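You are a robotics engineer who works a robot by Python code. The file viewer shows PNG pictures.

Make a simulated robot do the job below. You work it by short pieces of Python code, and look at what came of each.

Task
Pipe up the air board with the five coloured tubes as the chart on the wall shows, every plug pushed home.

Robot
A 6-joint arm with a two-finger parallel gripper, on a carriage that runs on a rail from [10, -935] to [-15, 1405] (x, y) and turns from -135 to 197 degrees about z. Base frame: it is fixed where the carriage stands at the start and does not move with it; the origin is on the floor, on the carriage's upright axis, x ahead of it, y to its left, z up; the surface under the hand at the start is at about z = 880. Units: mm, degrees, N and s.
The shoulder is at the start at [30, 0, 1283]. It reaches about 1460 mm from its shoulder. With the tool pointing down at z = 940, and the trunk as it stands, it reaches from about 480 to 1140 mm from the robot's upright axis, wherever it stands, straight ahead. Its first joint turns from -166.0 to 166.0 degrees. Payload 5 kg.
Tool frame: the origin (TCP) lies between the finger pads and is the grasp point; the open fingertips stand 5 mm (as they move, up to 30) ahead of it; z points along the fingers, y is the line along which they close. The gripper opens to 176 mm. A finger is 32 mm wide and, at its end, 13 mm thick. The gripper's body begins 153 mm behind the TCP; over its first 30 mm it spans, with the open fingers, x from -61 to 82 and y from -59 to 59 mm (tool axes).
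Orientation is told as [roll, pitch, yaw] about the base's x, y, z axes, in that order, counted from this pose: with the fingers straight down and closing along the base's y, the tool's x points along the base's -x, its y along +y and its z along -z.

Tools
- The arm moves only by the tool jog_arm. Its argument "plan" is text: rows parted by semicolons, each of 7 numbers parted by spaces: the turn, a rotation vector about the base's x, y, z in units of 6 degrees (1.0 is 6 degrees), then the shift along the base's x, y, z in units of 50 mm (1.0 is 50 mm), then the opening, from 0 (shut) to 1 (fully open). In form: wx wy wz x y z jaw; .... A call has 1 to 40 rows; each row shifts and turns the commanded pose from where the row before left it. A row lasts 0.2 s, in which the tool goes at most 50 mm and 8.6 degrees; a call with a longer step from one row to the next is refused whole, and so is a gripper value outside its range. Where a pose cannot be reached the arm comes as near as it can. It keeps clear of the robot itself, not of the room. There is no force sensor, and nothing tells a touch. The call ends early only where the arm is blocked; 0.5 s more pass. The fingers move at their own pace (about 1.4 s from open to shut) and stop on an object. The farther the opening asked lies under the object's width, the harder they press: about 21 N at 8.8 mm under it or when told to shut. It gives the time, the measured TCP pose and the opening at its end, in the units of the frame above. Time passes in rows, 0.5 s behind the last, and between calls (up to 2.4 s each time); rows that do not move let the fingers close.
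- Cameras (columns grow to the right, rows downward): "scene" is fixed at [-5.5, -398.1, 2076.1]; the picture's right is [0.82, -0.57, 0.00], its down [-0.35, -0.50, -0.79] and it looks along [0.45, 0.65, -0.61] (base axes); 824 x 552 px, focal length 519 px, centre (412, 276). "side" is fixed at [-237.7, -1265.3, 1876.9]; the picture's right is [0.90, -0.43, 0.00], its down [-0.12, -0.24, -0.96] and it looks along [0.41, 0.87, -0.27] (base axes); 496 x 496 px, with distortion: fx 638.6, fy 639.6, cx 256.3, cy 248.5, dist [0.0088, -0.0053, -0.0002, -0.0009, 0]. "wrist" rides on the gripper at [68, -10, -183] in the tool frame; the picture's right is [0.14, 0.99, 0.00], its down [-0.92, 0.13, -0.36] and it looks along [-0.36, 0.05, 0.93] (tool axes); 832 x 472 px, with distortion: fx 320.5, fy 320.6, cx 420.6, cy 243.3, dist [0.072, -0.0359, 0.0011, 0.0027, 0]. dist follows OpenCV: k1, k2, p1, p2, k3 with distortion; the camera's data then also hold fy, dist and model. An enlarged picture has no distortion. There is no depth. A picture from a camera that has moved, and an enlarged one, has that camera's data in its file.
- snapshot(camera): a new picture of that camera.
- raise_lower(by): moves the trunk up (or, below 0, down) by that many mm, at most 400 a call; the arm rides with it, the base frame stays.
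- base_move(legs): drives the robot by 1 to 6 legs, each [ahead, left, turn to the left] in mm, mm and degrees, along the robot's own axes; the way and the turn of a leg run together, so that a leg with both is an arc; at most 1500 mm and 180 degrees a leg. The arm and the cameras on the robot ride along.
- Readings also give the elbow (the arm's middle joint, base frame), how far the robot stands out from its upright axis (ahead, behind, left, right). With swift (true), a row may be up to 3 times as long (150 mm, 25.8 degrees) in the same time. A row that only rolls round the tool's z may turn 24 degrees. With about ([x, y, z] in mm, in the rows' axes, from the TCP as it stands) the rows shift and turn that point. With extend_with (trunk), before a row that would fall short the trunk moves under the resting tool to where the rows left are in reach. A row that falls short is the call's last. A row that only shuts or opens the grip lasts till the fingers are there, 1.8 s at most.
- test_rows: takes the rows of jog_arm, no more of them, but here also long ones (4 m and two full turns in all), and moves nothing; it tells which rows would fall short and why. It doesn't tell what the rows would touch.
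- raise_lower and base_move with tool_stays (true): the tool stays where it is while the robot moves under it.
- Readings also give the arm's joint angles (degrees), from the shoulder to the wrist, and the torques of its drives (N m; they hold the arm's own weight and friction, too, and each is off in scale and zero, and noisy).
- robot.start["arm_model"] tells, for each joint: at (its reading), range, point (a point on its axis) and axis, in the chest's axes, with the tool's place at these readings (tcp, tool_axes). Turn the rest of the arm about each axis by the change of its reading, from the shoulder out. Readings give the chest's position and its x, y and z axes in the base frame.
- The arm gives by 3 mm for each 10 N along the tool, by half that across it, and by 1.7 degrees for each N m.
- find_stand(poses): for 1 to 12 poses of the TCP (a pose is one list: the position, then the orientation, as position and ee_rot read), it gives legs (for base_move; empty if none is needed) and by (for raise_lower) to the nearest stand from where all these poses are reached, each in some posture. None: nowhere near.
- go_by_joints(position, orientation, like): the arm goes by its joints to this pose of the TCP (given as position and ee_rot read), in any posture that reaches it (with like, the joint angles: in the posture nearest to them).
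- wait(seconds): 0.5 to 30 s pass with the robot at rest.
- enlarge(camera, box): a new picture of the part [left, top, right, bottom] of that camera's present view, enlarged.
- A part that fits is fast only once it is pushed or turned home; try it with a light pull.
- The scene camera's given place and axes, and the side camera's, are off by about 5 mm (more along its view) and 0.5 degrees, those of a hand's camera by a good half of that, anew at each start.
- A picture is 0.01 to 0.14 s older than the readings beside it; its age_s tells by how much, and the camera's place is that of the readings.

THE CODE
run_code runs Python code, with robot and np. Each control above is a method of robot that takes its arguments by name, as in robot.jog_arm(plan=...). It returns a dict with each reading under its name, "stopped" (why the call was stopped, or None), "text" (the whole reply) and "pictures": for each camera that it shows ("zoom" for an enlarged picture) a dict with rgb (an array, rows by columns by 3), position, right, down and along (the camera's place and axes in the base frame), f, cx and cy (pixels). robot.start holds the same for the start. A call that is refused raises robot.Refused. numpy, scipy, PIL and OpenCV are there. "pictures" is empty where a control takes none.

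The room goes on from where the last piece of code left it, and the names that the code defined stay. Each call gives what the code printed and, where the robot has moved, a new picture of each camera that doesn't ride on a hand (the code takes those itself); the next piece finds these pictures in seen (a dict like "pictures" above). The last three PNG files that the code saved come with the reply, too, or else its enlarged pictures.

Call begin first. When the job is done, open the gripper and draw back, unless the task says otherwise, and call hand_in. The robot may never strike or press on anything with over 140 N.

Request:
begin()

```text
The code runs in /workdir/runs/start0.
clock: 0.0
position: [521.2, 48.7, 1734.3]
ee_rot: [0.1, 0.0, 0.0]
opening: 175.9
joint angles: [-5.7, -0.4, 0.0, 79.4, 0.0, 101.0, 5.7]
joint torques: [-1.01, -24.99, -0.59, -19.19, -0.03, -0.29, -0.13]
elbow: [68.0, 3.2, 1932.2]
trunk travel left (down, up): [-250.0, 100.0]
robot x, y, heading: [1.0, -2.1, -0.0]
stands out: [582.0, 247.0, 1636.0, 1167.0]
chest position: [0.8, 0.8, 1282.3]
chest axes: [[1.0, 0.0, 0.0], [0.0, 1.0, 0.0], [0.0, 0.0, 1.0]]
at 0 s; pictures: scene, side
```

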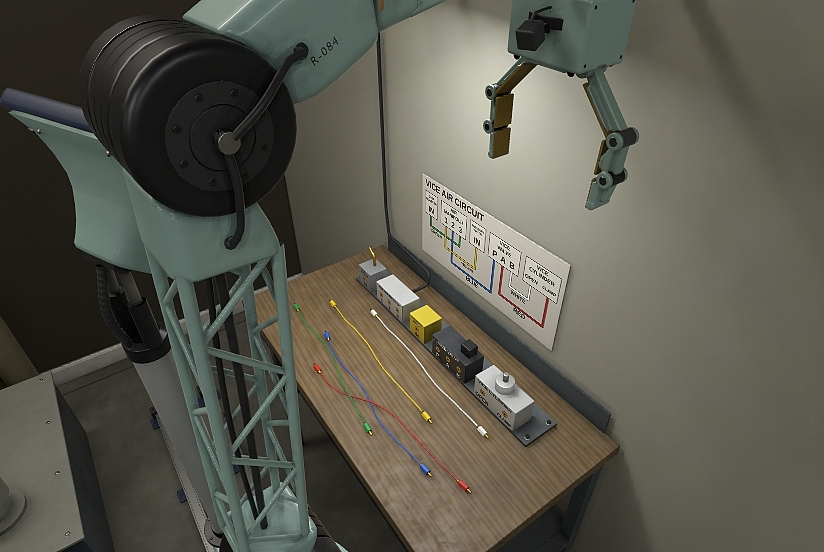

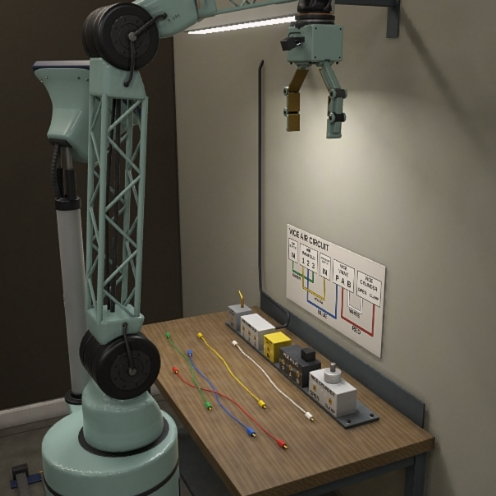

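```python
import json
from PIL import Image
print({k:v for k,v in robot.start.items() if k not in('pictures','text')})
def save(p,name):
    Image.fromarray(np.asarray(p['rgb']).astype(np.uint8)).save(name)
r=robot.enlarge(camera='scene',box=[410,165,590,360]); save(r['pictures']['zoom'],'chart.png'); print({k:v for k,v in r['pictures']['zoom'].items() if k!='rgb'}, r['pictures']['zoom']['rgb'].shape)
r=robot.enlarge(camera='scene',box=[340,235,570,455]); save(r['pictures']['zoom'],'board.png')
r=robot.snapshot(camera='wrist'); save(r['pictures']['wrist'],'w.png'); print({k:v for k,v in r['pictures']['wrist'].items() if k!='rgb'})
```

```text
{'stopped': None, 'clock': 0.0, 'position': [521.2, 48.7, 1734.3], 'ee_rot': [0.1, 0.0, 0.0], 'opening': 175.9, 'joint angles': [-5.7, -0.4, 0.0, 79.4, 0.0, 101.0, 5.7], 'joint torques': [-1.01, -24.99, -0.59, -19.19, -0.03, -0.29, -0.13], 'elbow': [68.0, 3.2, 1932.2], 'trunk travel left (down, up)': [-250.0, 100.0], 'robot x, y, heading': [1.0, -2.1, -0.0], 'stands out': [582.0, 247.0, 1636.0, 1167.0], 'chest position': [0.8, 0.8, 1282.3], 'chest axes': [[1.0, 0.0, 0.0], [0.0, 1.0, 0.0], [0.0, 0.0, 1.0]], 'arm_model': {'at': [-5.65, -0.39, 0.0, 79.38, 0.0, 101.01, 5.66], 'range': [[-164.0, 164.0], [-84.0, 118.0], [0.0, 0.0], [2.0, 147.0], [-164.0, 164.0], [-115.0, 115.0], [-172.0, 172.0]], 'point': [[30.0, 0.0, -178.0], [30.0, 0.0, 0.0], [28.7, -0.1, 194.9], [70.4, 4.0, 649.9], [208.9, 17.7, 722.8], [521.4, 48.6, 783.9], [521.4, 48.6, 713.9]], 'axis': [[0.0, 0.0, -1.0], [-0.0985, 0.9951, 0.0], [0.0, 0.0, 0.0], [-0.0985, 0.9951, 0.0], [0.9768, 0.0967, 0.1909], [-0.0985, 0.9951, -0.0001], [0.0, -0.0001, -1.0]], 'slides': [False, False, False, False, False, False, False], 'tcp': [521.4, 48.6, 450.9], 'tool_axes': [[-1.0, 0.0001, 0.0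], [0.0001, 1.0, -0.0001], [0.0, -0.0001, -1.0]]}}
{'position': array([  -5.5, -398.1, 2076.1]), 'right': array([ 0.8216, -0.5701,  0.    ]), 'down': array([-0.3478, -0.5013, -0.7923]), 'along': array([ 0.4517,  0.6509, -0.6101]), 'f': 1468.0, 'cx': 162.9, 'cy': 314.2, 'age_s': 0.039} (552, 824, 3)
{'position': array([ 453.1,   38.8, 1915.6]), 'right': array([-1.373e-01,  9.905e-01, -2.000e-04]), 'down': array([0.9232, 0.1281, 0.3624]), 'along': array([ 0.359 ,  0.0496, -0.932 ]), 'f': 320.5, 'cx': 420.6, 'cy': 243.3, 'fy': 320.6, 'dist': array([ 0.072 , -0.0359,  0.0011,  0.0027,  0.    ]), 'model': 'radial', 'age_s': 0.044}
at 0 s; pictures: chart.png, board.png, w.png
```

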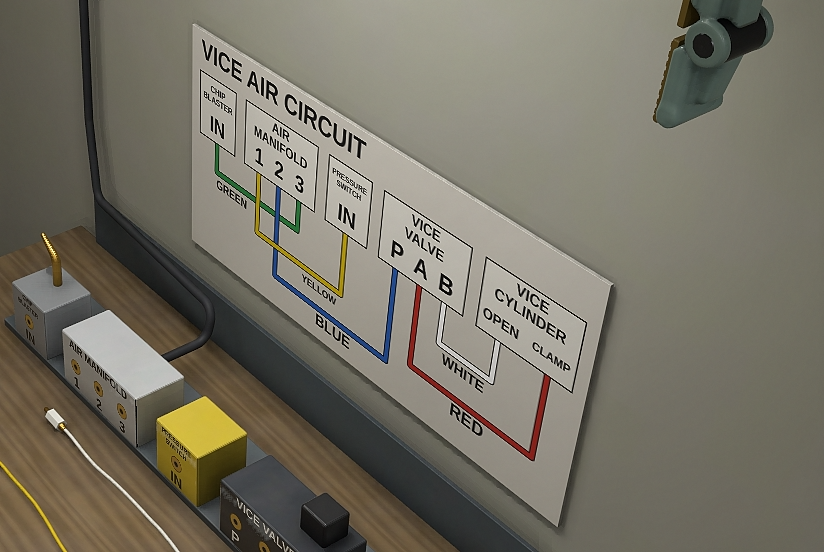

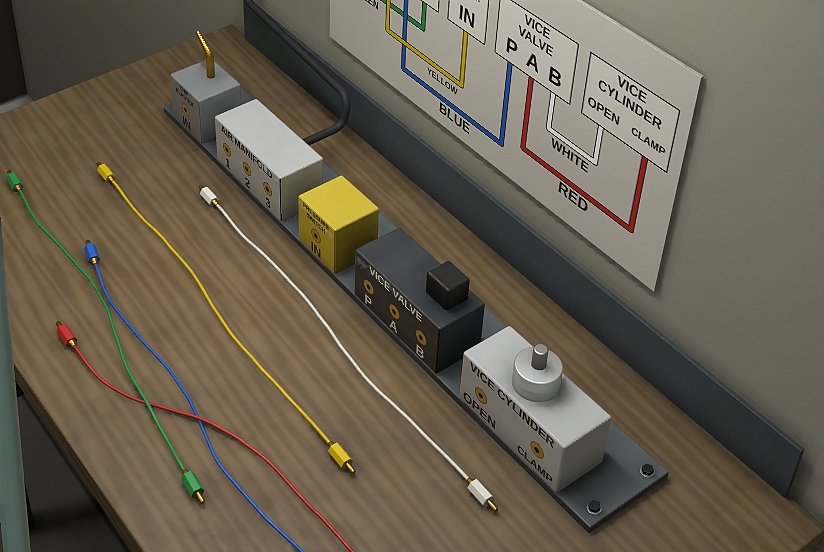

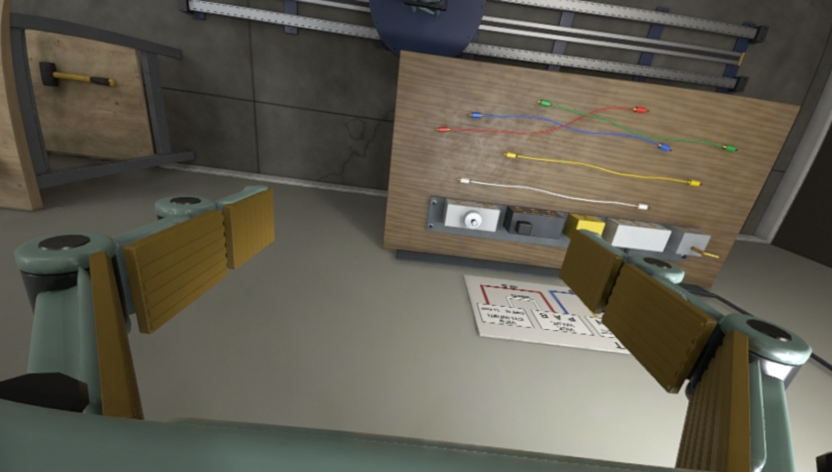

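```python
import cv2
from scipy.spatial.transform import Rotation as Rot
np.set_printoptions(precision=2,suppress=True,linewidth=160)
def ray(p,uv):
    u,v=uv
    fx=p['f']; fy=p.get('fy',fx)
    if p.get('dist') is not None:
        K=np.array([[fx,0,p['cx']],[0,fy,p['cy']],[0,0,1.]])
        xy=cv2.undistortPointsIter(np.array([[[u,v]]],float),K,np.array(p['dist'],float),None,None,(cv2.TERM_CRITERIA_COUNT|cv2.TERM_CRITERIA_EPS,50,1e-9))[0,0]
    else: xy=[(u-p['cx'])/fx,(v-p['cy'])/fy]
    d=np.array(p['right'])*xy[0]+np.array(p['down'])*xy[1]+np.array(p['along'])
    return np.array(p['position'],float),d/np.linalg.norm(d)
def onplane(p,uv,val,ax=2):
    o,d=ray(p,uv); return o+d*(val-o[ax])/d[ax]
def proj(p,X):
    X=np.atleast_2d(X)-np.array(p['position'])
    c=np.stack([X@p['right'],X@p['down'],X@p['along']],1)
    x=c[:,0]/c[:,2]; y=c[:,1]/c[:,2]
    if p.get('dist') is not None:
        k1,k2,p1,p2,k3=p['dist']; r2=x*x+y*y; k=1+k1*r2+k2*r2**2+k3*r2**3
        x,y=x*k+2*p1*x*y+p2*(r2+2*x*x), y*k+p1*(r2+2*y*y)+2*p2*x*y
    return np.stack([p['f']*x+p['cx'],p.get('fy',p['f'])*y+p['cy']],1).squeeze()
def tri(obs):
    A=np.zeros((3,3));b=np.zeros(3);rs=[]
    for p,uv in obs:
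        o,d=ray(p,uv);M=np.eye(3)-np.outer(d,d);A+=M;b+=M@o;rs.append((o,M))
    X=np.linalg.solve(A,b)
    return X,[float(np.linalg.norm(M@(X-o))) for o,M in rs]
S0=robot.start['pictures']['scene']; W0=r['pictures']['wrist']; D0=robot.start['pictures']['side']
pts={'red_a':((463,486),(443,129)),'blue_a':((425,470),(476,115)),'green_a':((367,428),(544,103)),'yel_a':((426,416),(512,155)),'white_a':((482,431),(465,181)),
'red_b':((317,368),(640,110)),'blue_b':((327,335),(664,147)),'green_b':((296,307),(730,148)),'yel_b':((333,303),(694,183)),'white_b':((374,313),(643,207)),'corner':((620,447),(384,248))}
for k,(a,b) in pts.items(): print(k,tri([(S0,a),(W0,b)]),onplane(S0,a,887))
for uv in [(371,277),(387,298),(393,306),(401,313),(419,331),(438,351),(448,360),(459,371),(482,394),(505,415)]: print(onplane(S0,uv,925))
print(robot.start['text'])
```

```text
red_a (array([480.91, 101.18, 906.2 ]), [8.966827350675553, 8.966827350675562]) [494.78 102.41 887.  ]
blue_a (array([431.08, 189.18, 905.64]), [8.986146113790225, 8.986146113790344]) [443.37 190.99 887.  ]
green_a (array([375.35, 371.38, 914.48]), [6.5621601860027425, 6.56216018600286]) [387.61 383.19 887.  ]
yel_a (array([525.88, 316.69, 912.44]), [9.686305879718086, 9.686305879718077]) [542.86 323.71 887.  ]
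white_a (array([621.61, 194.28, 906.97]), [9.162155442015882, 9.162155442016054]) [638.47 197.39 887.  ]
red_b (array([360.68, 634.12, 921.65]), [6.364608862442546, 6.364608862442374]) [373.88 657.54 887.  ]
blue_b (array([446.14, 731.85, 932.25]), [5.919940834653084, 5.91994083465262]) [465.68 769.04 887.  ]
green_b (array([424.52, 916.  , 929.33]), [6.243533409597925, 6.2435334095973145]) [441.47 955.57 887.  ]
yel_b (array([532.16, 853.25, 938.25]), [6.244993490780953, 6.244993490780806]) [557.58 901.08 887.  ]
white_b (array([623.94, 743.34, 927.76]), [8.379870085384592, 8.379870085384553]) [648.57 773.66 887.  ]
corner (array([896.97, -38.58, 880.85]), [12.686768352159328, 12.686768352159262]) [904.11 -47.45 887.  ]
[721.1  909.92 925.  ]
[705.03 776.97 925.  ]
[699.06 729.93 925.  ]
[701.53 684.96 925.  ]
[700.79 580.39 925.  ]
[697.52 475.24 925.  ]
[699.72 428.28 925.  ]
[699.34 375.26 925.  ]
[698.61 271.67 925.  ]
[702.43 181.75 925.  ]
clock: 0.0
position: [521.2, 48.7, 1734.3]
ee_rot: [0.1, 0.0, 0.0]
opening: 175.9
joint angles: [-5.7, -0.4, 0.0, 79.4, 0.0, 101.0, 5.7]
joint torques: [-1.01, -24.99, -0.59, -19.19, -0.03, -0.29, -0.13]
elbow: [68.0, 3.2, 1932.2]
trunk travel left (down, up): [-250.0, 100.0]
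robot x, y, heading: [1.0, -2.1, -0.0]
stands out: [582.0, 247.0, 1636.0, 1167.0]
chest position: [0.8, 0.8, 1282.3]
chest axes: [[1.0, 0.0, 0.0], [0.0, 1.0, 0.0], [0.0, 0.0, 1.0]]
at 0 s; pictures: none, as the robot has not moved
```

```python
R0=np.diag([-1.,1,-1])
def Rof(e): return Rot.from_euler('xyz',e,degrees=True).as_matrix()@R0
def eof(R): return Rot.from_matrix(R@R0.T).as_euler('xyz',degrees=True)
ST={'r':robot.start,'jaw':1.0}
def upd(r):
    if 'position' in r: ST['r']=r
    return r
def pos(): return np.array(ST['r']['position'],float)
def rot(): return Rof(ST['r']['ee_rot'])
def show(r=None):
    r=r or ST['r']
    print('t',r['clock'],'p',r['position'],'e',r['ee_rot'],'open',r['opening'],'q',r['joint angles'],'tq',r['joint torques'],'stop',r['stopped'])
def rows_to(p0,Ra,p1,Rb,jaw,step=40,astep=7,n=None):
    dp=np.array(p1,float)-p0; rv=Rot.from_matrix(Rb@Ra.T).as_rotvec(degrees=True)
    if n is None: n=int(max(1,np.ceil(np.linalg.norm(dp)/step),np.ceil(np.linalg.norm(rv)/astep)))
    return [list(rv/n/6)+list(dp/n/50)+[jaw] for i in range(n)]
def plan(rows): return '; '.join(' '.join('%.5f'%x for x in r) for r in rows)
def jog(rows,**k):
    for i in range(0,len(rows),40):
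        r=upd(robot.jog_arm(plan=plan(rows[i:i+40]),**k))
        if r['stopped']: print('STOPPED',r['stopped']); break
    return r
def go(p=None,e=None,jaw=None,step=40,astep=7,pr=True,**k):
    if jaw is not None: ST['jaw']=jaw
    p=pos() if p is None else p
    R=rot() if e is None else Rof(e)
    r=jog(rows_to(pos(),rot(),p,R,ST['jaw'],step,astep),**k)
    if pr: show()
    return r
def snap(name=None,cam='wrist'):
    p=robot.snapshot(camera=cam)['pictures'][cam]
    p['tcp']=pos(); p['R']=rot()
    if name: save(p,name)
    return p
def zoom(box,name=None,cam='wrist'):
    p=robot.enlarge(camera=cam,box=[int(x) for x in box])['pictures']['zoom']
    p['tcp']=pos(); p['R']=rot()
    if name: save(p,name)
    return p
print(robot.test_rows(plan=plan(rows_to(pos(),rot(),[540,100,1250],Rof([0,0,0]),1,n=1)))['text'])
r=go([540,100,1250],[0,0,0])
print(r['text'])
W1=snap('w1.png')
```

```text
every row is in reach
t 3.2 p [539.6, 98.3, 1247.6] e [0.0, 0.0, 0.0] open 175.9 q [-11.1, 12.0, 0.0, 127.4, -0.1, 40.6, 11.2] tq [-1.44, -36.19, -0.86, -14.59, 0.02, -0.27, -0.13] stop None
clock: 3.2
position: [539.6, 98.3, 1247.6]
ee_rot: [0.0, 0.0, 0.0]
opening: 175.9
joint angles: [-11.1, 12.0, 0.0, 127.4, -0.1, 40.6, 11.2]
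joint torques: [-1.44, -36.19, -0.86, -14.59, 0.02, -0.27, -0.13]
elbow: [204.7, 34.3, 1908.6]
joints allow a turn about the tool's z of: [160.0, -180.0]
trunk travel left (down, up): [-250.0, 100.0]
robot x, y, heading: [1.0, -2.1, -0.0]
stands out: [605.0, 247.0, 1636.0, 1166.0]
chest position: [1.2, 0.8, 1282.3]
chest axes: [[1.0, 0.0, -0.0003], [0.0, 1.0, 0.0], [0.0003, 0.0, 1.0]]
at 3 s; pictures: scene, side, w1.png
```

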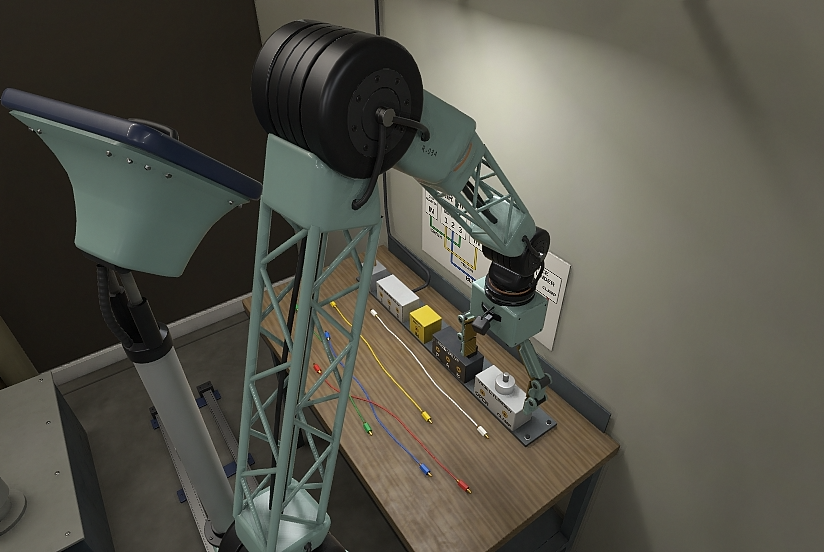

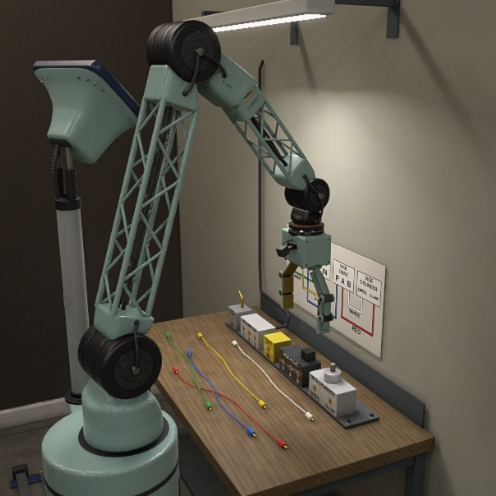

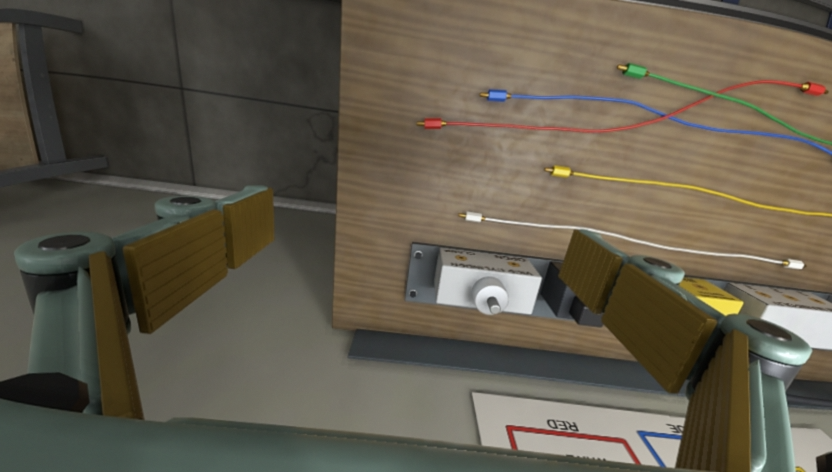

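```python
D=seen['side']
print(onplane(D,(393,20),905,0),onplane(D,(295,35),905,0))
for x in (600,700,800): print(onplane(D,(330,14),x,0), onplane(D,(190,33),x,0))
r=go([560,100,1250],[0,0,0],jaw=0.1)
r=jog([[0,0,0,0,0,0,0.1]]); show()
W2=snap('w2.png')
c=proj(seen['side'],pos()); print(c)
Z1=zoom([c[0]-50,c[1]-75,c[0]+50,c[1]+25],'z1.png','side')
c=proj(seen['scene'],pos()); print(c)
Z2=zoom([c[0]-70,c[1]-70,c[0]+70,c[1]+30],'z2.png','scene')
print(proj(Z1,pos()),proj(Z2,pos()),proj(W2,pos()))
```

```text
[ 905.    262.42 2004.85] [ 905.    824.36 1989.78]
[ 600.     97.51 1998.97] [ 600.   1066.44 2000.63]
[ 700.    260.19 2013.54] [ 700.   1344.79 2015.4 ]
[ 800.    422.88 2028.11] [ 800.   1623.14 2030.17]
t 4.4 p [558.2, 99.7, 1250.7] e [-0.2, 0.1, 0.1] open 52.7 q [-10.7, 13.3, 0.0, 125.1, -0.3, 41.7, 11.0] tq [-0.73, -35.72, -0.76, -15.9, -0.16, -0.35, -0.06] stop None
t 4.9 p [559.9, 98.7, 1248.1] e [-0.2, 0.1, 0.1] open 18.0 q [-10.8, 13.4, 0.0, 125.1, -0.3, 41.6, 11.0] tq [-1.23, -38.06, -0.68, -14.93, 0.01, -0.29, -0.1] stop None
[307.82 316.33]
[498.75 376.63]
[251.86 373.31] [416.14 389.9 ] [419.31 238.56]
at 5 s; pictures: scene, side, w2.png, z1.png, z2.png
```

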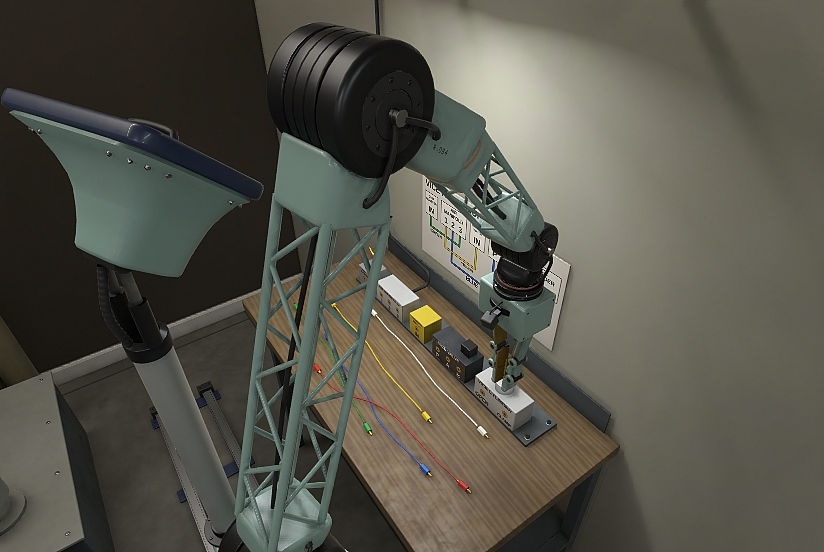

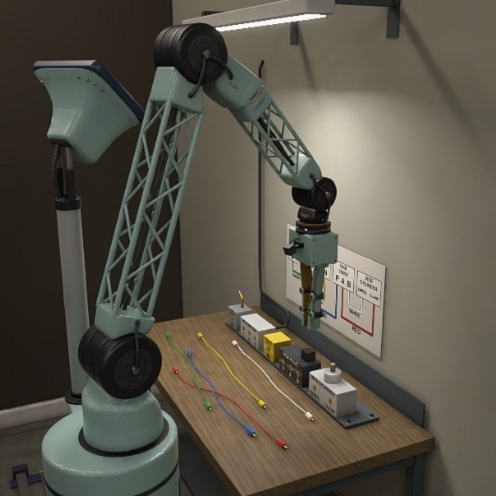

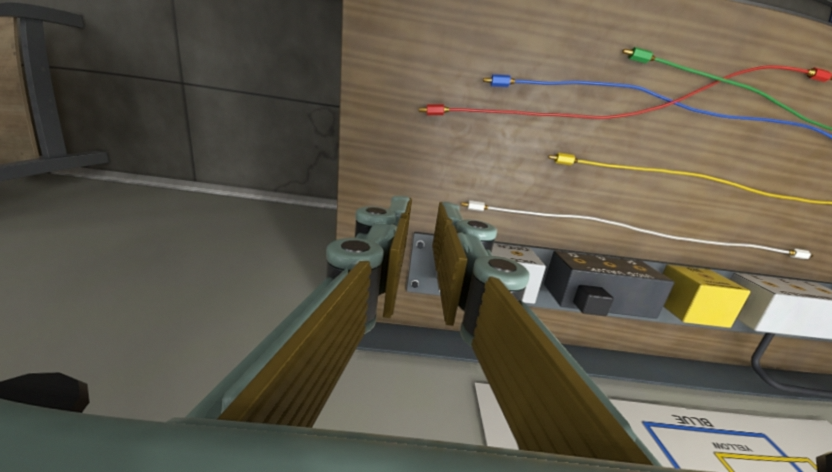

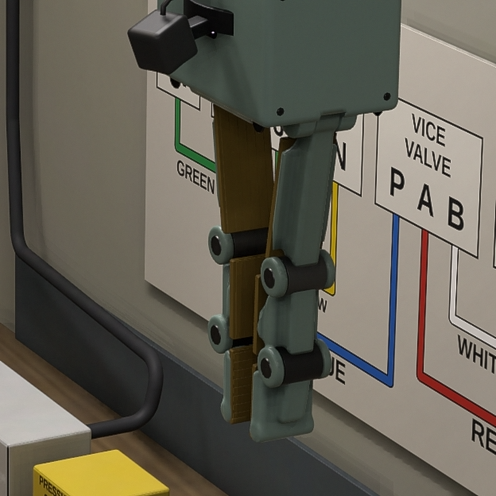

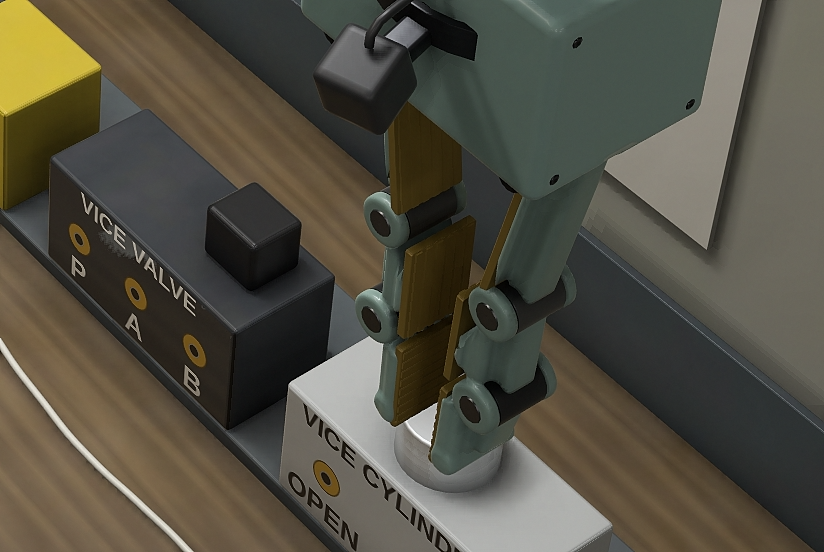

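```python
Zf=zoom([340,180,520,300],'zf.png')
def camtool(p):
    R=p['R']; return R.T@(np.array(p['position'])-p['tcp']), R.T@np.stack([p['right'],p['down'],p['along']],1)
print(camtool(W1)); print(camtool(W2))
r=upd(robot.base_move(legs=[[0,450,0]])); print(r['text'])
W3=snap('w3.png'); print(camtool(W3))
```

```text
(array([  68.3,   -7.8, -181.9]), array([[ 0.14, -0.92, -0.36],
       [ 0.99,  0.13,  0.05],
       [ 0.  , -0.36,  0.93]]))
(array([  67.43,   -8.52, -182.65]), array([[ 0.14, -0.92, -0.36],
       [ 0.99,  0.13,  0.05],
       [-0.  , -0.36,  0.93]]))
clock: 8.0
position: [554.8, 541.1, 1249.9]
ee_rot: [-0.2, 0.1, -0.2]
opening: 18.0
joint angles: [-10.8, 13.4, 0.0, 125.1, -0.3, 41.6, 11.0]
joint torques: [-1.61, -37.3, -0.84, -15.24, -0.16, -0.38, -0.06]
elbow: [215.8, 480.9, 1905.4]
trunk travel left (down, up): [-250.0, 100.0]
robot x, y, heading: [-0.6, 445.9, -0.3]
stands out: [624.0, 247.0, 1193.0, 1610.0]
chest position: [-4.8, 442.6, 1282.6]
chest axes: [[1.0, -0.0031, 0.0001], [0.0031, 1.0, -0.0001], [-0.0001, 0.0001, 1.0]]
(array([  67.88,   -9.77, -180.95]), array([[ 0.14, -0.92, -0.36],
       [ 0.99,  0.13,  0.05],
       [ 0.  , -0.36,  0.93]]))
at 8 s; pictures: scene, side, zf.png, w3.png
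```

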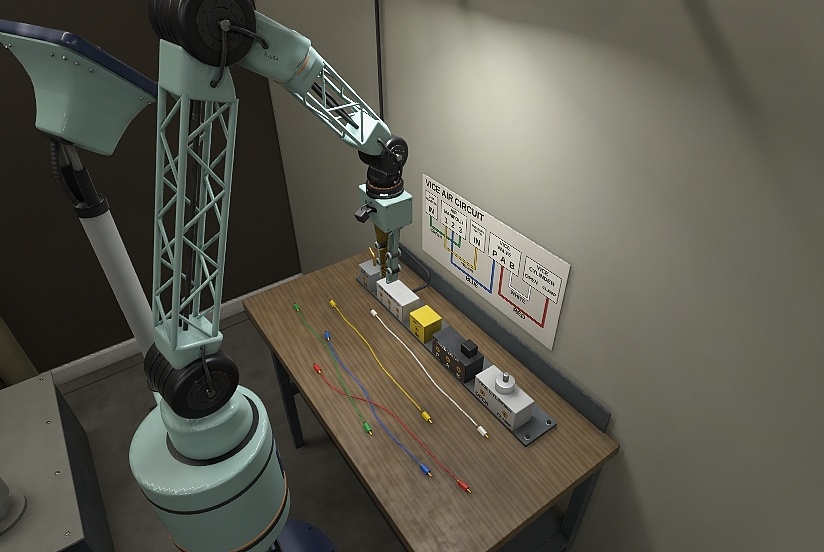

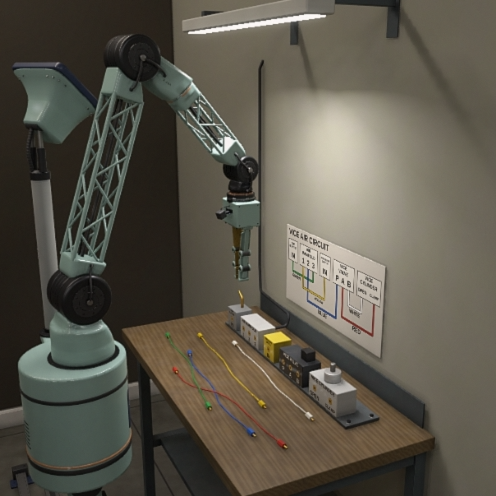

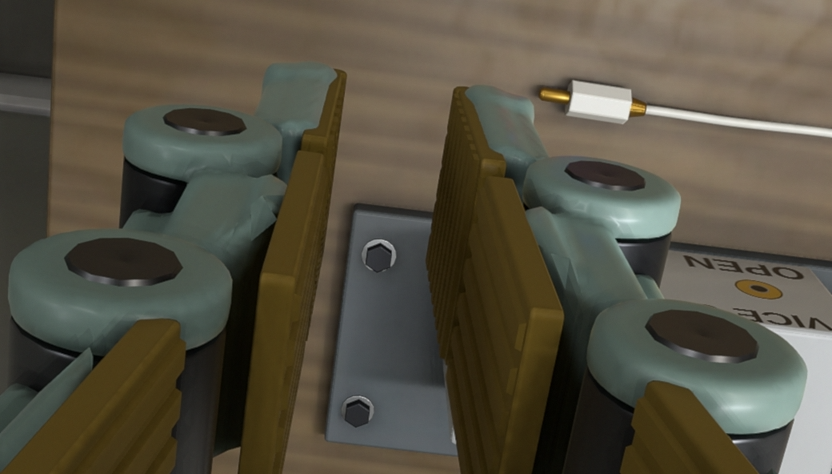

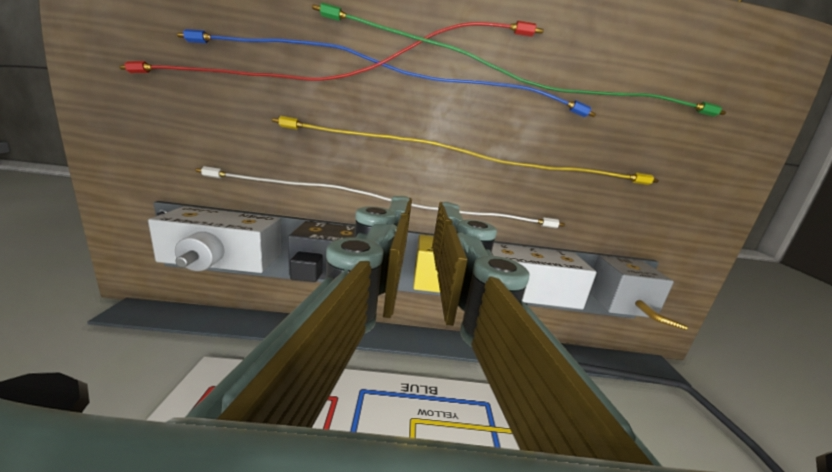

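```python
def test(p,e,p0=None,e0=None):
    p0=pos() if p0 is None else np.array(p0,float); Ra=rot() if e0 is None else Rof(e0)
    return robot.test_rows(plan=plan(rows_to(p0,Ra,p,Rof(e),ST['jaw'],n=1)))['text']
for p,e in [([600,450,1060],[0,-20,0]),([620,450,1060],[0,-30,0]),([600,230,1060],[0,-30,0]),([600,800,1060],[0,-30,0]),([660,450,940],[0,-25,0]),([440,450,910],[0,0,0]),([480,450,910],[0,0,0]),([400,450,910],[0,20,0])]:
    print(p,e,test(p,e))
def tool_pt(p,uv,val,ax):
    # ray in tool frame with the nominal camera place
    o,d=ray(p,uv); d=p['R'].T@d; o=np.array([68,-9.5,-182.5])
    return o+d*(val-o[ax])/d[ax]
for uv in [(346,72),(455,88),(305,137),(482,163)]: print(tool_pt(Zf,uv,16,0))
print(tool_pt(Zf,(205,121),23,0),tool_pt(Zf,(605,175),23,0))
```

```text
[600, 450, 1060] [0, -20, 0] would fall short: row 1 (row 1: the arm can't take that pose from this posture; short by 49.0 mm and 5.0 degrees; another posture of the arm reaches the last pose; with extend_with the robot looks for a place from which the rows are in reach)
[620, 450, 1060] [0, -30, 0] would fall short: row 1 (row 1: the arm can't take that pose from this posture; short by 85.0 mm and 12.0 degrees; the last pose is in reach with the trunk moved by -50.0 mm; with extend_with the robot looks for a place from which the rows are in reach)
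[600, 230, 1060] [0, -30, 0] would fall short: row 1 (row 1: the arm can't take that pose from this posture; short by 145.0 mm and 12.0 degrees; another posture of the arm reaches the last pose; with extend_with the robot looks for a place from which the rows are in reach)
[600, 800, 1060] [0, -30, 0] every row is in reach
[660, 450, 940] [0, -25, 0] would fall short: row 1 (row 1: the arm can't take that pose from this posture; short by 145.0 mm and 11.0 degrees; another posture of the arm reaches the last pose; with extend_with the robot looks for a place from which the rows are in reach)
[440, 450, 910] [0, 0, 0] would fall short: row 1 (row 1: joint 3 at its end (1 is at the shoulder); short by 81.0 mm and 0.0 degrees; the last pose is in reach with the trunk moved by -200.0 mm; with extend_with the robot looks for a place from which the rows are in reach)
[480, 450, 910] [0, 0, 0] every row is in reach
[400, 450, 910] [0, 20, 0] every row is in reach
[16.   -8.32 36.33]
[16.   10.99 35.31]
[ 16.   -13.19  -6.72]
[16.   12.48 -8.08]
[ 23.   -25.32 -29.14] [ 23.    25.41 -29.74]
at 8 s; pictures: scene, side
```

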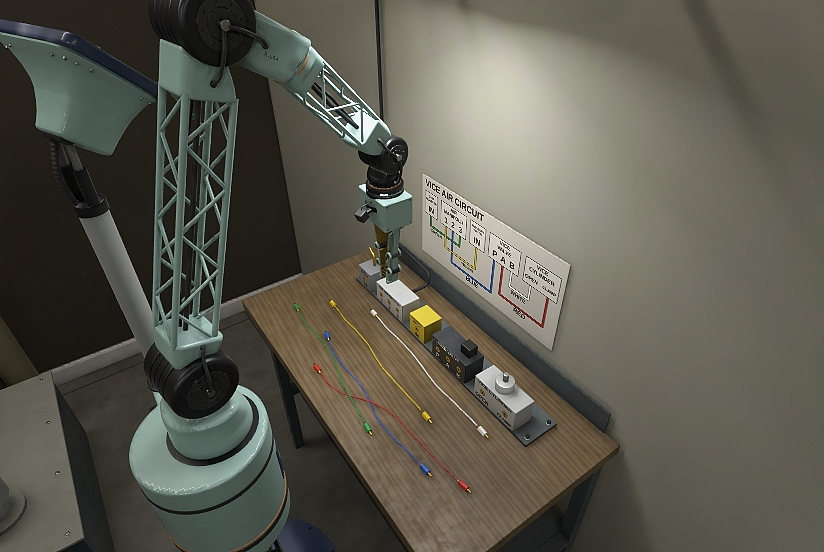

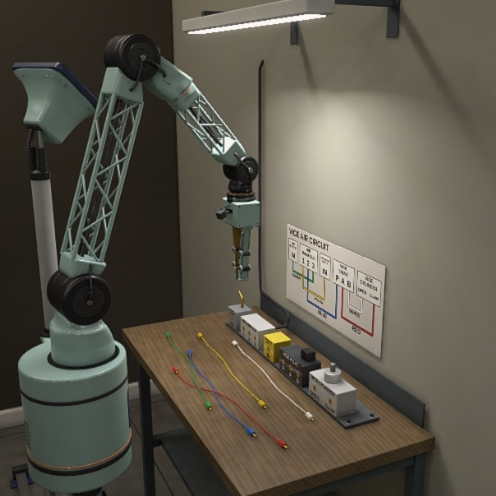

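```python
from scipy.optimize import least_squares
AM=robot.start['arm_model']; JI=[0,1,3,4,5,6]
def fk(q):
    R=np.eye(3);t=np.zeros(3)
    for i in JI:
        a=np.array(AM['axis'][i]);a=a/np.linalg.norm(a);c=np.array(AM['point'][i])
        Ri=Rot.from_rotvec(a*(q[i]-AM['at'][i]),degrees=True).as_matrix()
        t=t+R@(c-Ri@c); R=R@Ri
    return R@np.array(AM['tcp'])+t, R@np.array(AM['tool_axes']).T
def ik(p,e,chest,q0=None):
    q0=np.array(q0 if q0 is not None else [0,15,0,125,0,40,0],float)
    Rt=Rof(e)
    def f(x):
        q=q0.copy();q[JI]=x;P,R=fk(q)
        return np.r_[P+chest-p,300*Rot.from_matrix(R@Rt.T).as_rotvec()]
    s=least_squares(f,q0[JI]); return np.round(s.x,0),round(float(np.linalg.norm(s.fun)),1)
print(fk(ST['r']['joint angles'])[0]+ST['r']['chest position'],pos())
for h in (0,-150,-250):
    ch=np.array([-4.8,442.6,1282.6+h]); print('trunk',h)
    for p,e in [([670,450,950],[0,0,0]),([670,450,950],[0,-15,0]),([670,180,950],[0,-15,0]),([670,910,950],[0,-15,0]),([620,450,1060],[0,-30,0]),([390,383,912],[0,0,-90]),([374,657,912],[0,0,90]),([443,191,912],[0,0,-90]),([400,450,1000],[0,0,0])]:
        print(p,e,ik(np.array(p),e,ch))
```

```text
[ 555.05  542.5  1248.55] [ 554.8  541.1 1249.9]
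trunk 0
[670, 450, 950] [0, 0, 0] (array([ -1.,  43., 122.,   0.,  15.,   1.]), 0.0)
[670, 450, 950] [0, -15, 0] (array([ -1.,  42., 132.,   1.,  -9.,  -0.]), 0.0)
[670, 180, 950] [0, -15, 0] (array([ 25.,  43., 125., -72.,  -7.,  47.]), 0.0)
[670, 910, 950] [0, -15, 0] (array([ -40.,   47.,  110.,  138.,  -14., -100.]), 0.0)
[620, 450, 1060] [0, -30, 0] (array([ -1.,  31., 148.,   1., -29.,  -0.]), 0.0)
[390, 383, 912] [0, 0, -90] (array([  9.,  46., 155.,   0., -22.,  81.]), 0.0)
[374, 657, 912] [0, 0, 90] (array([-32.,  45., 150.,   0., -15., -58.]), 0.0)
[443, 191, 912] [0, 0, -90] (array([ 31.,  44., 141.,   0.,  -5.,  59.]), 0.0)
[400, 450, 1000] [0, 0, 0] (array([ -1.,  33., 154.,   0.,  -7.,   1.]), 0.0)
trunk -150
[670, 450, 950] [0, 0, 0] (array([ -1.,  31., 119.,   0.,  30.,   1.]), 0.0)
[670, 450, 950] [0, -15, 0] (array([ -1.,  27., 130.,  -2.,   7.,   2.]), 0.0)
[670, 180, 950] [0, -15, 0] (array([ 25.,  30., 123.,  26.,  15., -50.]), 0.0)
[670, 910, 950] [0, -15, 0] (array([-40.,  36., 109., -23.,  25.,  60.]), 0.0)
[620, 450, 1060] [0, -30, 0] (array([ -1.,  13., 142.,   6.,  -5.,  -5.]), 0.0)
[390, 383, 912] [0, 0, -90] (array([  9.,  23., 153.,  -0.,   3.,  81.]), 0.0)
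[374, 657, 912] [0, 0, 90] (array([-32.,  24., 149.,  -0.,   7., -58.]), 0.0)
[443, 191, 912] [0, 0, -90] (array([ 31.,  27., 140.,   0.,  14.,  59.]), 0.0)
[400, 450, 1000] [0, 0, 0] (array([ -1.,  11., 149.,   0.,  20.,   1.]), 0.0)
trunk -250
[670, 450, 950] [0, 0, 0] (array([ -1.,  24., 115.,   0.,  41.,   1.]), 0.0)
[670, 450, 950] [0, -15, 0] (array([ -1.,  19., 126.,  -1.,  20.,   1.]), 0.0)
[670, 180, 950] [0, -15, 0] (array([ 25.,  23., 119.,  15.,  25., -38.]), 0.0)
[670, 910, 950] [0, -15, 0] (array([-40.,  30., 105., -17.,  35.,  53.]), 0.0)
[620, 450, 1060] [0, -30, 0] (array([ -1.,   4., 136.,  -3.,  10.,   4.]), 0.0)
[390, 383, 912] [0, 0, -90] (array([  9.,  10., 149.,   0.,  22.,  81.]), 0.0)
[374, 657, 912] [0, 0, 90] (array([-32.,  12., 144.,   0.,  24., -58.]), 0.0)
[443, 191, 912] [0, 0, -90] (array([ 31.,  17., 136.,   0.,  27.,  59.]), 0.0)
[400, 450, 1000] [0, 0, 0] (array([ -1.,   1., 142.,   0.,  37.,   1.]), 0.0)
at 8 s; pictures: none, as the robot has not moved
```

```python
r=upd(robot.raise_lower(by=-235,tool_stays=True)); print(r['text'])
go([610,450,1100],[0,-20,0],jaw=1.0)
robot.wait(seconds=1); r=upd(robot.wait(seconds=0.5)); show()
V=[snap('v.png')]
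```

```text
clock: 12.0
position: [555.8, 542.1, 1250.1]
ee_rot: [-0.2, 0.0, -0.2]
opening: 18.0
joint angles: [-10.7, 3.1, 0.0, 106.1, -0.2, 70.9, 10.8]
joint torques: [-1.05, -29.29, -0.62, -19.91, -0.13, -0.36, -0.15]
elbow: [104.4, 457.7, 1695.2]
trunk travel left (down, up): [-15.0, 335.0]
robot x, y, heading: [-0.7, 446.3, -0.3]
stands out: [620.0, 247.0, 1193.0, 1611.0]
chest position: [-4.1, 444.0, 1048.5]
chest axes: [[1.0, -0.0031, 0.0001], [0.0031, 1.0, 0.0], [-0.0001, 0.0, 1.0]]
t 13.5 p [606.5, 448.9, 1099.5] e [0.0, -19.9, 0.0] open 175.7 q [-0.9, 3.9, 0.0, 128.2, -0.6, 28.1, 1.3] tq [-1.57, -28.56, -1.08, -17.69, 0.15, -1.54, -0.24] stop None
t 15.0 p [606.4, 448.7, 1099.4] e [-0.3, -19.8, -0.1] open 175.7 q [-1.0, 3.9, 0.0, 128.2, -1.1, 28.0, 1.7] tq [-0.96, -28.25, -1.25, -18.18, -0.08, -1.45, -0.12] stop None
at 15 s; pictures: scene, side, v.png
```

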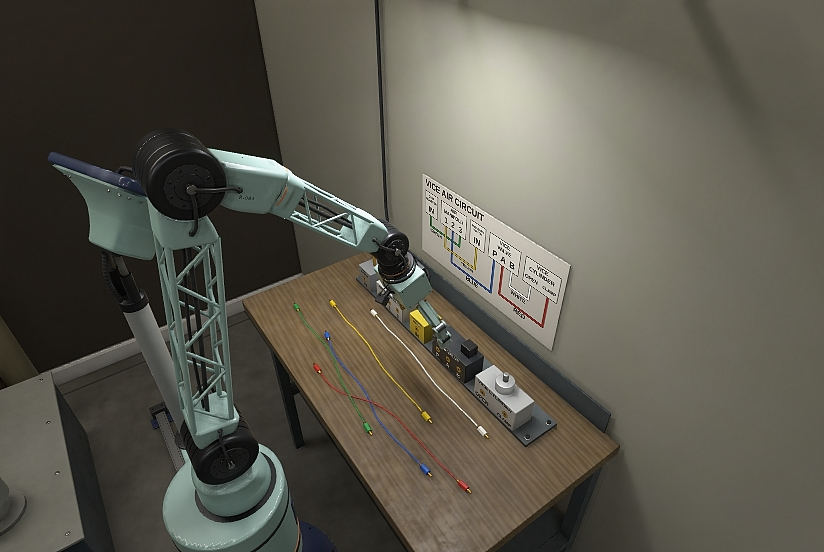

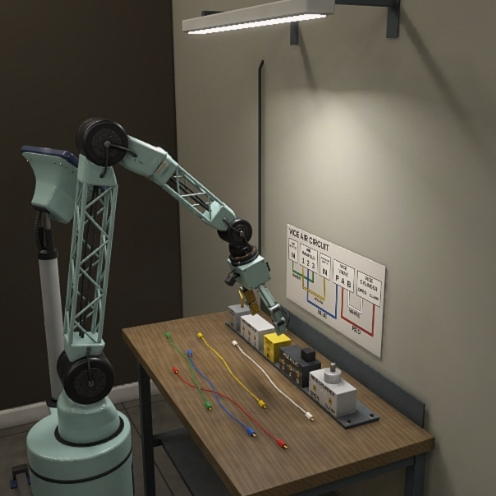

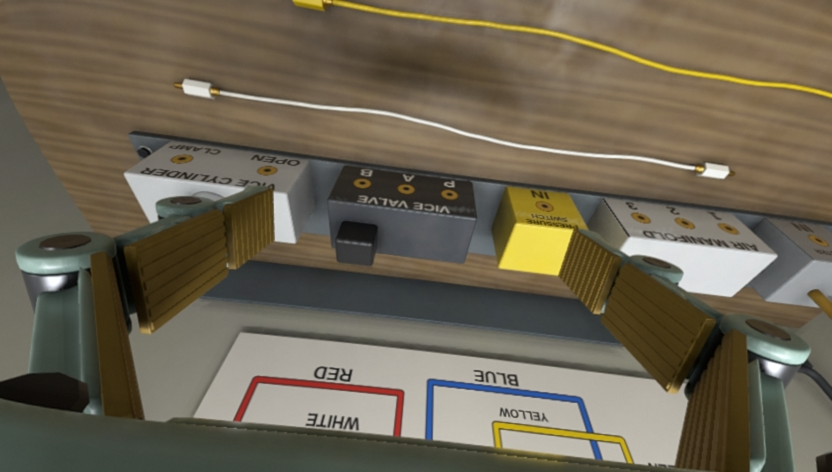

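```python
PN=['CHIP','M1','M2','M3','PS','P','A','B','OPEN','CLAMP']
px={'CHIP':(818,240),'M1':(730,230),'M2':(686,223),'M3':(641,217),'PS':(544,206),'P':(450,194),'A':(406,189),'B':(362,183),'OPEN':(267,170),'CLAMP':(181,159)}
spx=dict(zip(PN,[(371,277),(387,298),(393,306),(401,313),(419,331),(438,351),(448,360),(459,371),(482,394),(505,415)]))
PG={k:tri([(V[0],px[k]),(S0,spx[k])])[0] for k in PN}
for k in PN: print(k,PG[k],onplane(V[0],px[k],925))
def zoom_at(X,hw=70,name=None,cam='wrist',base=None):
    b=base or snap(cam=cam)
    c=proj(b,X); H,W=b['rgb'].shape[:2]; hh=hw*H/W
    l=int(np.clip(c[0]-hw,0,W-2*hw)); t=int(np.clip(c[1]-hh,0,H-2*hh))
    return zoom([l,t,l+2*hw,t+2*hh],name,cam)
z=zoom_at(PG['A'],70,'z.png')
z=zoom_at([630,755,890],70,'z2.png')
```

```text
CHIP [ 628.62  769.2  1036.83] [674.34 918.21 925.  ]
M1 [ 472.48  407.11 1281.04] [677.77 811.09 925.  ]
M2 [-1429.87 -2675.57  4396.52] [676.31 758.25 925.  ]
M3 [848.81 926.65 663.12] [676.18 705.96 925.  ]
PS [723.36 622.9  869.96] [678.34 594.15 925.  ]
P [700.38 487.01 905.29] [679.04 483.75 925.  ]
A [696.07 432.07 915.32] [680.44 432.35 925.  ]
B [696.   378.9  915.31] [680.66 381.38 925.  ]
OPEN [692.1  271.29 921.73] [681.5  274.88 925.  ]
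CLAMP [692.68 179.34 925.35] [683.3  182.43 925.  ]
at 15 s; pictures: z.png, z2.png
```

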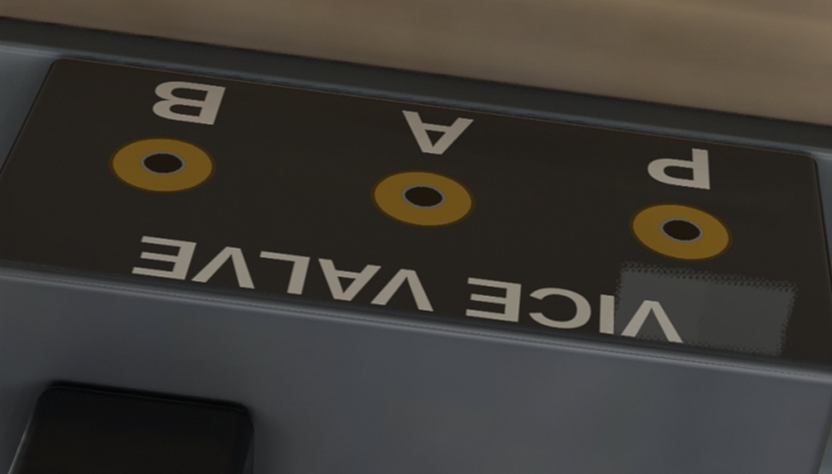

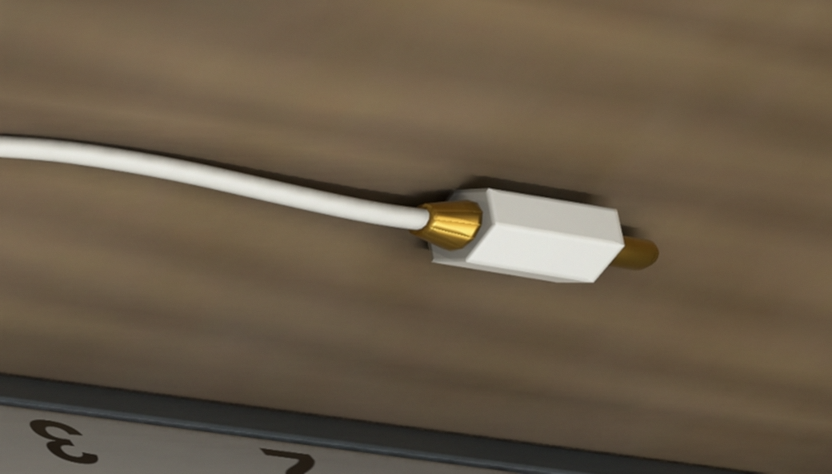

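```python
def rings(p,dbg=None):
    im=np.asarray(p['rgb']).astype(np.uint8); im=cv2.GaussianBlur(im,(0,0),1.0)
    hsv=cv2.cvtColor(im,cv2.COLOR_RGB2HSV)
    out=[]
    # dark holes surrounded by brass
    m=((hsv[...,0]>12)&(hsv[...,0]<30)&(hsv[...,1]>150)&(hsv[...,2]>70)).astype(np.uint8)
    cs,h=cv2.findContours(m,cv2.RETR_CCOMP,cv2.CHAIN_APPROX_NONE)
    for i,c in enumerate(cs):
        if h[0][i][3]>=0 and len(c)>30:
            (x,y),(a,b),an=cv2.fitEllipse(c); A=cv2.contourArea(c)
            if A>150 and abs(A/(np.pi*a*b/4)-1)<0.06 and hsv[int(np.clip(y,0,471)),int(np.clip(x,0,831)),2]<75:
                out.append((x,y,a,b))
    return out
print(rings(zoom_at(PG['A'],70)))
PG={k:onplane(V[0],px[k],917) for k in PN}
OBS=[]
def survey(names,hw=70):
    b=snap(); got=[]
    for k in names:
        c=proj(b,PG[k])
        if not(20<c[0]<812 and 15<c[1]<455): continue
        z=zoom_at(PG[k],hw,base=b); c=proj(z,PG[k])
        rs=rings(z)
        if not rs: continue
        r_=min(rs,key=lambda q:np.hypot(q[0]-c[0],q[1]-c[1]))
        if np.hypot(r_[0]-c[0],r_[1]-c[1])<110:
            OBS.append((k,{kk:v for kk,v in z.items() if kk!='rgb'},r_[:2],len(V))); got.append(k)
    V.append(b); print(got)
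survey(PN)
for p,e in [([620,230,1050],[0,-25,0]),([620,430,1030],[0,-25,0]),([620,640,1050],[0,-25,0]),([620,860,1050],[0,-25,0])]:
    go(p,e); survey(PN)
for k in PN:
    o=[(z,uv) for kk,z,uv,i in OBS if kk==k]
    if len(o)>1: X,res=tri(o); print(k,X,np.round(res,1))
save(V[-1],'v.png'); save(V[-4],'v2.png')
```

```text
[(680.9943237304688, 229.75558471679688, 25.870014190673828, 46.17751693725586), (423.2093200683594, 196.04608154296875, 25.949390411376953, 46.279754638671875), (162.5492401123047, 162.8745574951172, 26.08612060546875, 47.03895950317383)]
['M1', 'M2', 'M3', 'PS', 'P', 'A', 'B', 'OPEN', 'CLAMP']
t 16.7 p [624.0, 229.9, 1049.6] e [0.7, -25.0, 0.1] open 175.7 q [25.4, 10.9, 0.0, 128.5, 32.6, 21.2, -54.4] tq [0.02, -35.09, -0.73, -16.55, 1.53, -0.64, -0.79] stop None
['PS', 'P', 'B', 'OPEN', 'CLAMP']
t 18.4 p [619.7, 431.5, 1032.8] e [-0.9, -25.4, -0.1] open 175.7 q [0.8, 8.1, 0.0, 135.6, -2.0, 10.9, 1.1] tq [-0.22, -30.81, -0.71, -15.23, -1.02, -1.79, 0.58] stop None
['M1', 'M2', 'M3', 'PS', 'A', 'B', 'CLAMP']
t 20.1 p [619.0, 640.3, 1046.4] e [0.2, -24.8, -0.1] open 175.7 q [-23.6, 10.0, 0.0, 130.0, -29.7, 19.4, 49.8] tq [-0.92, -35.02, -0.83, -15.82, -0.85, -1.09, 0.24] stop None
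['CHIP', 'M1', 'M2', 'M3', 'PS', 'P', 'A', 'B', 'OPEN']
t 21.5 p [620.2, 777.1, 1048.1] e [0.2, -24.8, -0.1] open 175.7 q [-36.4, 14.9, 0.0, 122.3, -33.8, 26.2, 64.6] tq [-1.64, -40.98, -0.57, -16.59, -0.75, -0.87, 0.01] stop None
['CHIP', 'M1', 'M2', 'M3', 'PS', 'P', 'A']
CHIP [671.13 914.13 930.78] [0.5 0.5]
M1 [673.77 804.39 929.05] [0.7 0.3 0.6 0.5]
M2 [674.13 753.98 929.19] [0.6 0.3 0.6 0.6]
M3 [674.6  703.68 929.31] [0.4 0.2 0.5 0.5]
PS [675.5  593.21 929.64] [0.4 0.6 0.1 0.4 0.7]
P [676.72 483.08 929.82] [0.4 0.4 0.4 0.7]
A [677.51 432.71 929.44] [0.1 0.2 0.5 0.7]
B [677.86 382.84 929.47] [0.3 0.4 0.5 0.4]
OPEN [679.32 277.78 929.25] [0.5 0.3 0.3]
CLAMP [679.51 187.63 930.16] [0.2 0.4 0.4]
at 22 s; pictures: scene, side, v.png, v2.png
```

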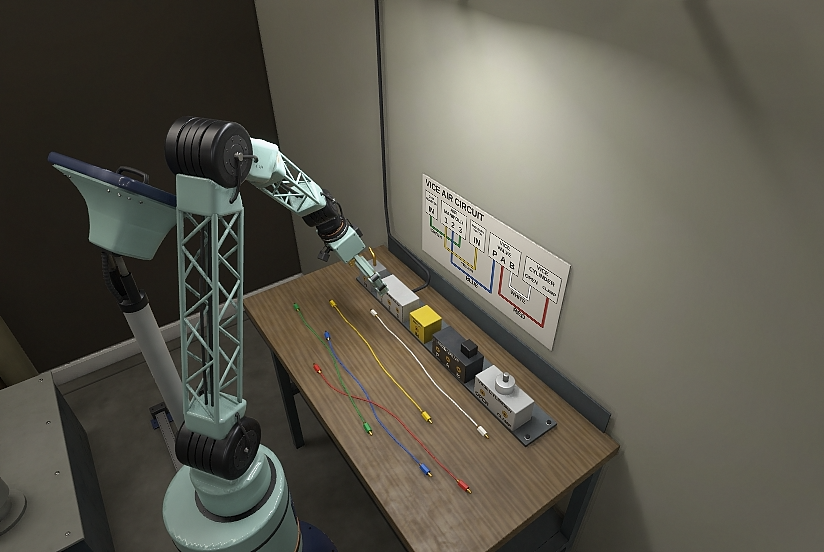

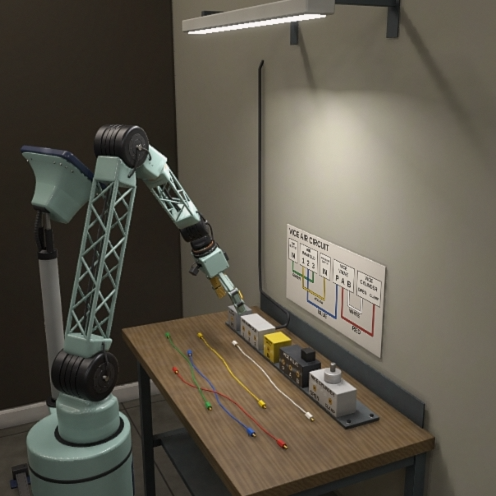

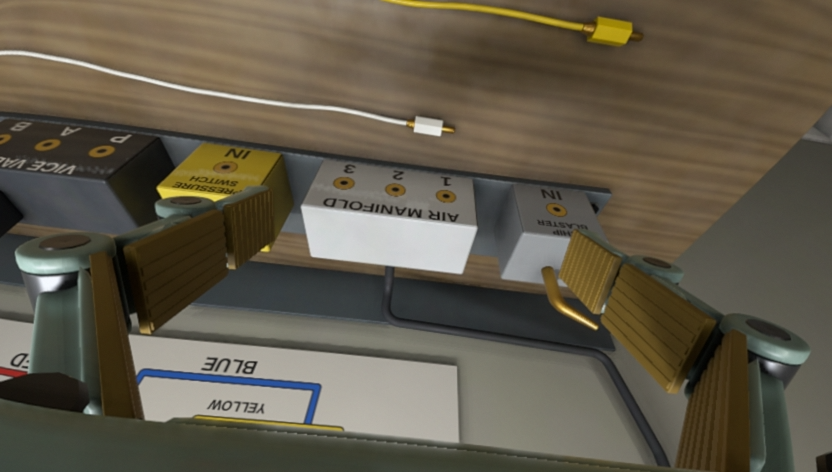

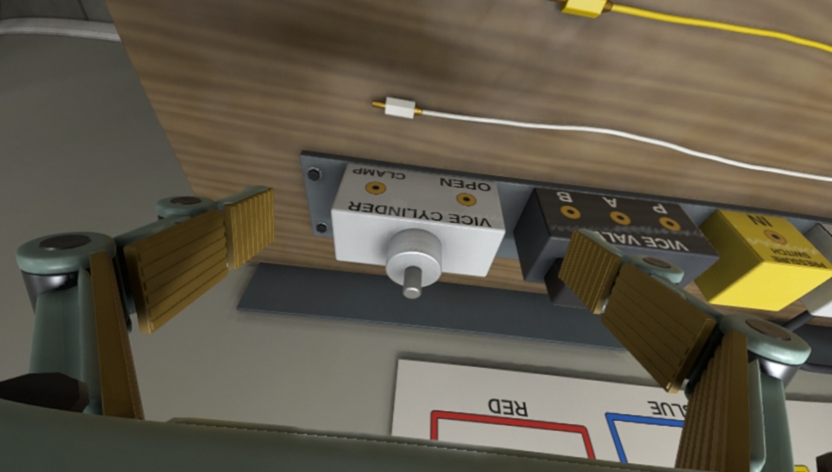

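```python
print(ST['r']['text']); print([k for k in ST['r']])
print(test([620,860,1050],[0,-25,0]))
for v in V: print(camtool(v)[0], Rot.from_matrix(camtool(v)[1]@camtool(V[0])[1].T).as_rotvec(degrees=True))
```

```text
clock: 21.5
position: [620.2, 777.1, 1048.1]
ee_rot: [0.2, -24.8, -0.1]
opening: 175.7
joint angles: [-36.4, 14.9, 0.0, 122.3, -33.8, 26.2, 64.6]
joint torques: [-1.64, -40.98, -0.57, -16.59, -0.75, -0.87, 0.01]
elbow: [196.1, 566.4, 1666.3]
out of reach, approached as far as the arm can: row 4 (row 4: the arm would meet the robot's body; short by 9.0 mm and 0.0 degrees)
joints allow a turn about the tool's z of: [110.0, -230.0]
trunk travel left (down, up): [-15.0, 335.0]
robot x, y, heading: [-0.6, 446.3, -0.3]
stands out: [640.0, 247.0, 1193.0, 1611.0]
chest position: [-3.9, 443.9, 1048.5]
chest axes: [[1.0, -0.0032, 0.0], [0.0032, 1.0, 0.0], [0.0, 0.0, 1.0]]
['stopped', 'text', 'clock', 'position', 'ee_rot', 'opening', 'joint angles', 'joint torques', 'elbow', 'out of reach, approached as far as the arm can', "joints allow a turn about the tool's z of", 'trunk travel left (down, up)', 'robot x, y, heading', 'stands out', 'chest position', 'chest axes', 'pictures']
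would fall short: row 1 (row 1: the arm would meet the robot's body; short by 83.0 mm and 0.0 degrees; the last pose is in reach with the trunk moved by 150.0 mm; with extend_with the robot looks for a place from which the rows are in reach)
[  68.1    -9.26 -180.07] [-0. -0.  0.]
[  68.1    -9.26 -180.07] [-0. -0.  0.]
[  68.46  -10.04 -181.57] [-0.07  0.15 -0.09]
[  68.55  -10.3  -181.86] [-0.09  0.1   0.06]
[  68.04   -8.9  -182.94] [-0.02  0.17 -0.05]
[  68.18   -8.1  -183.11] [ 0.04  0.16 -0.01]
at 22 s; pictures: scene, side
```

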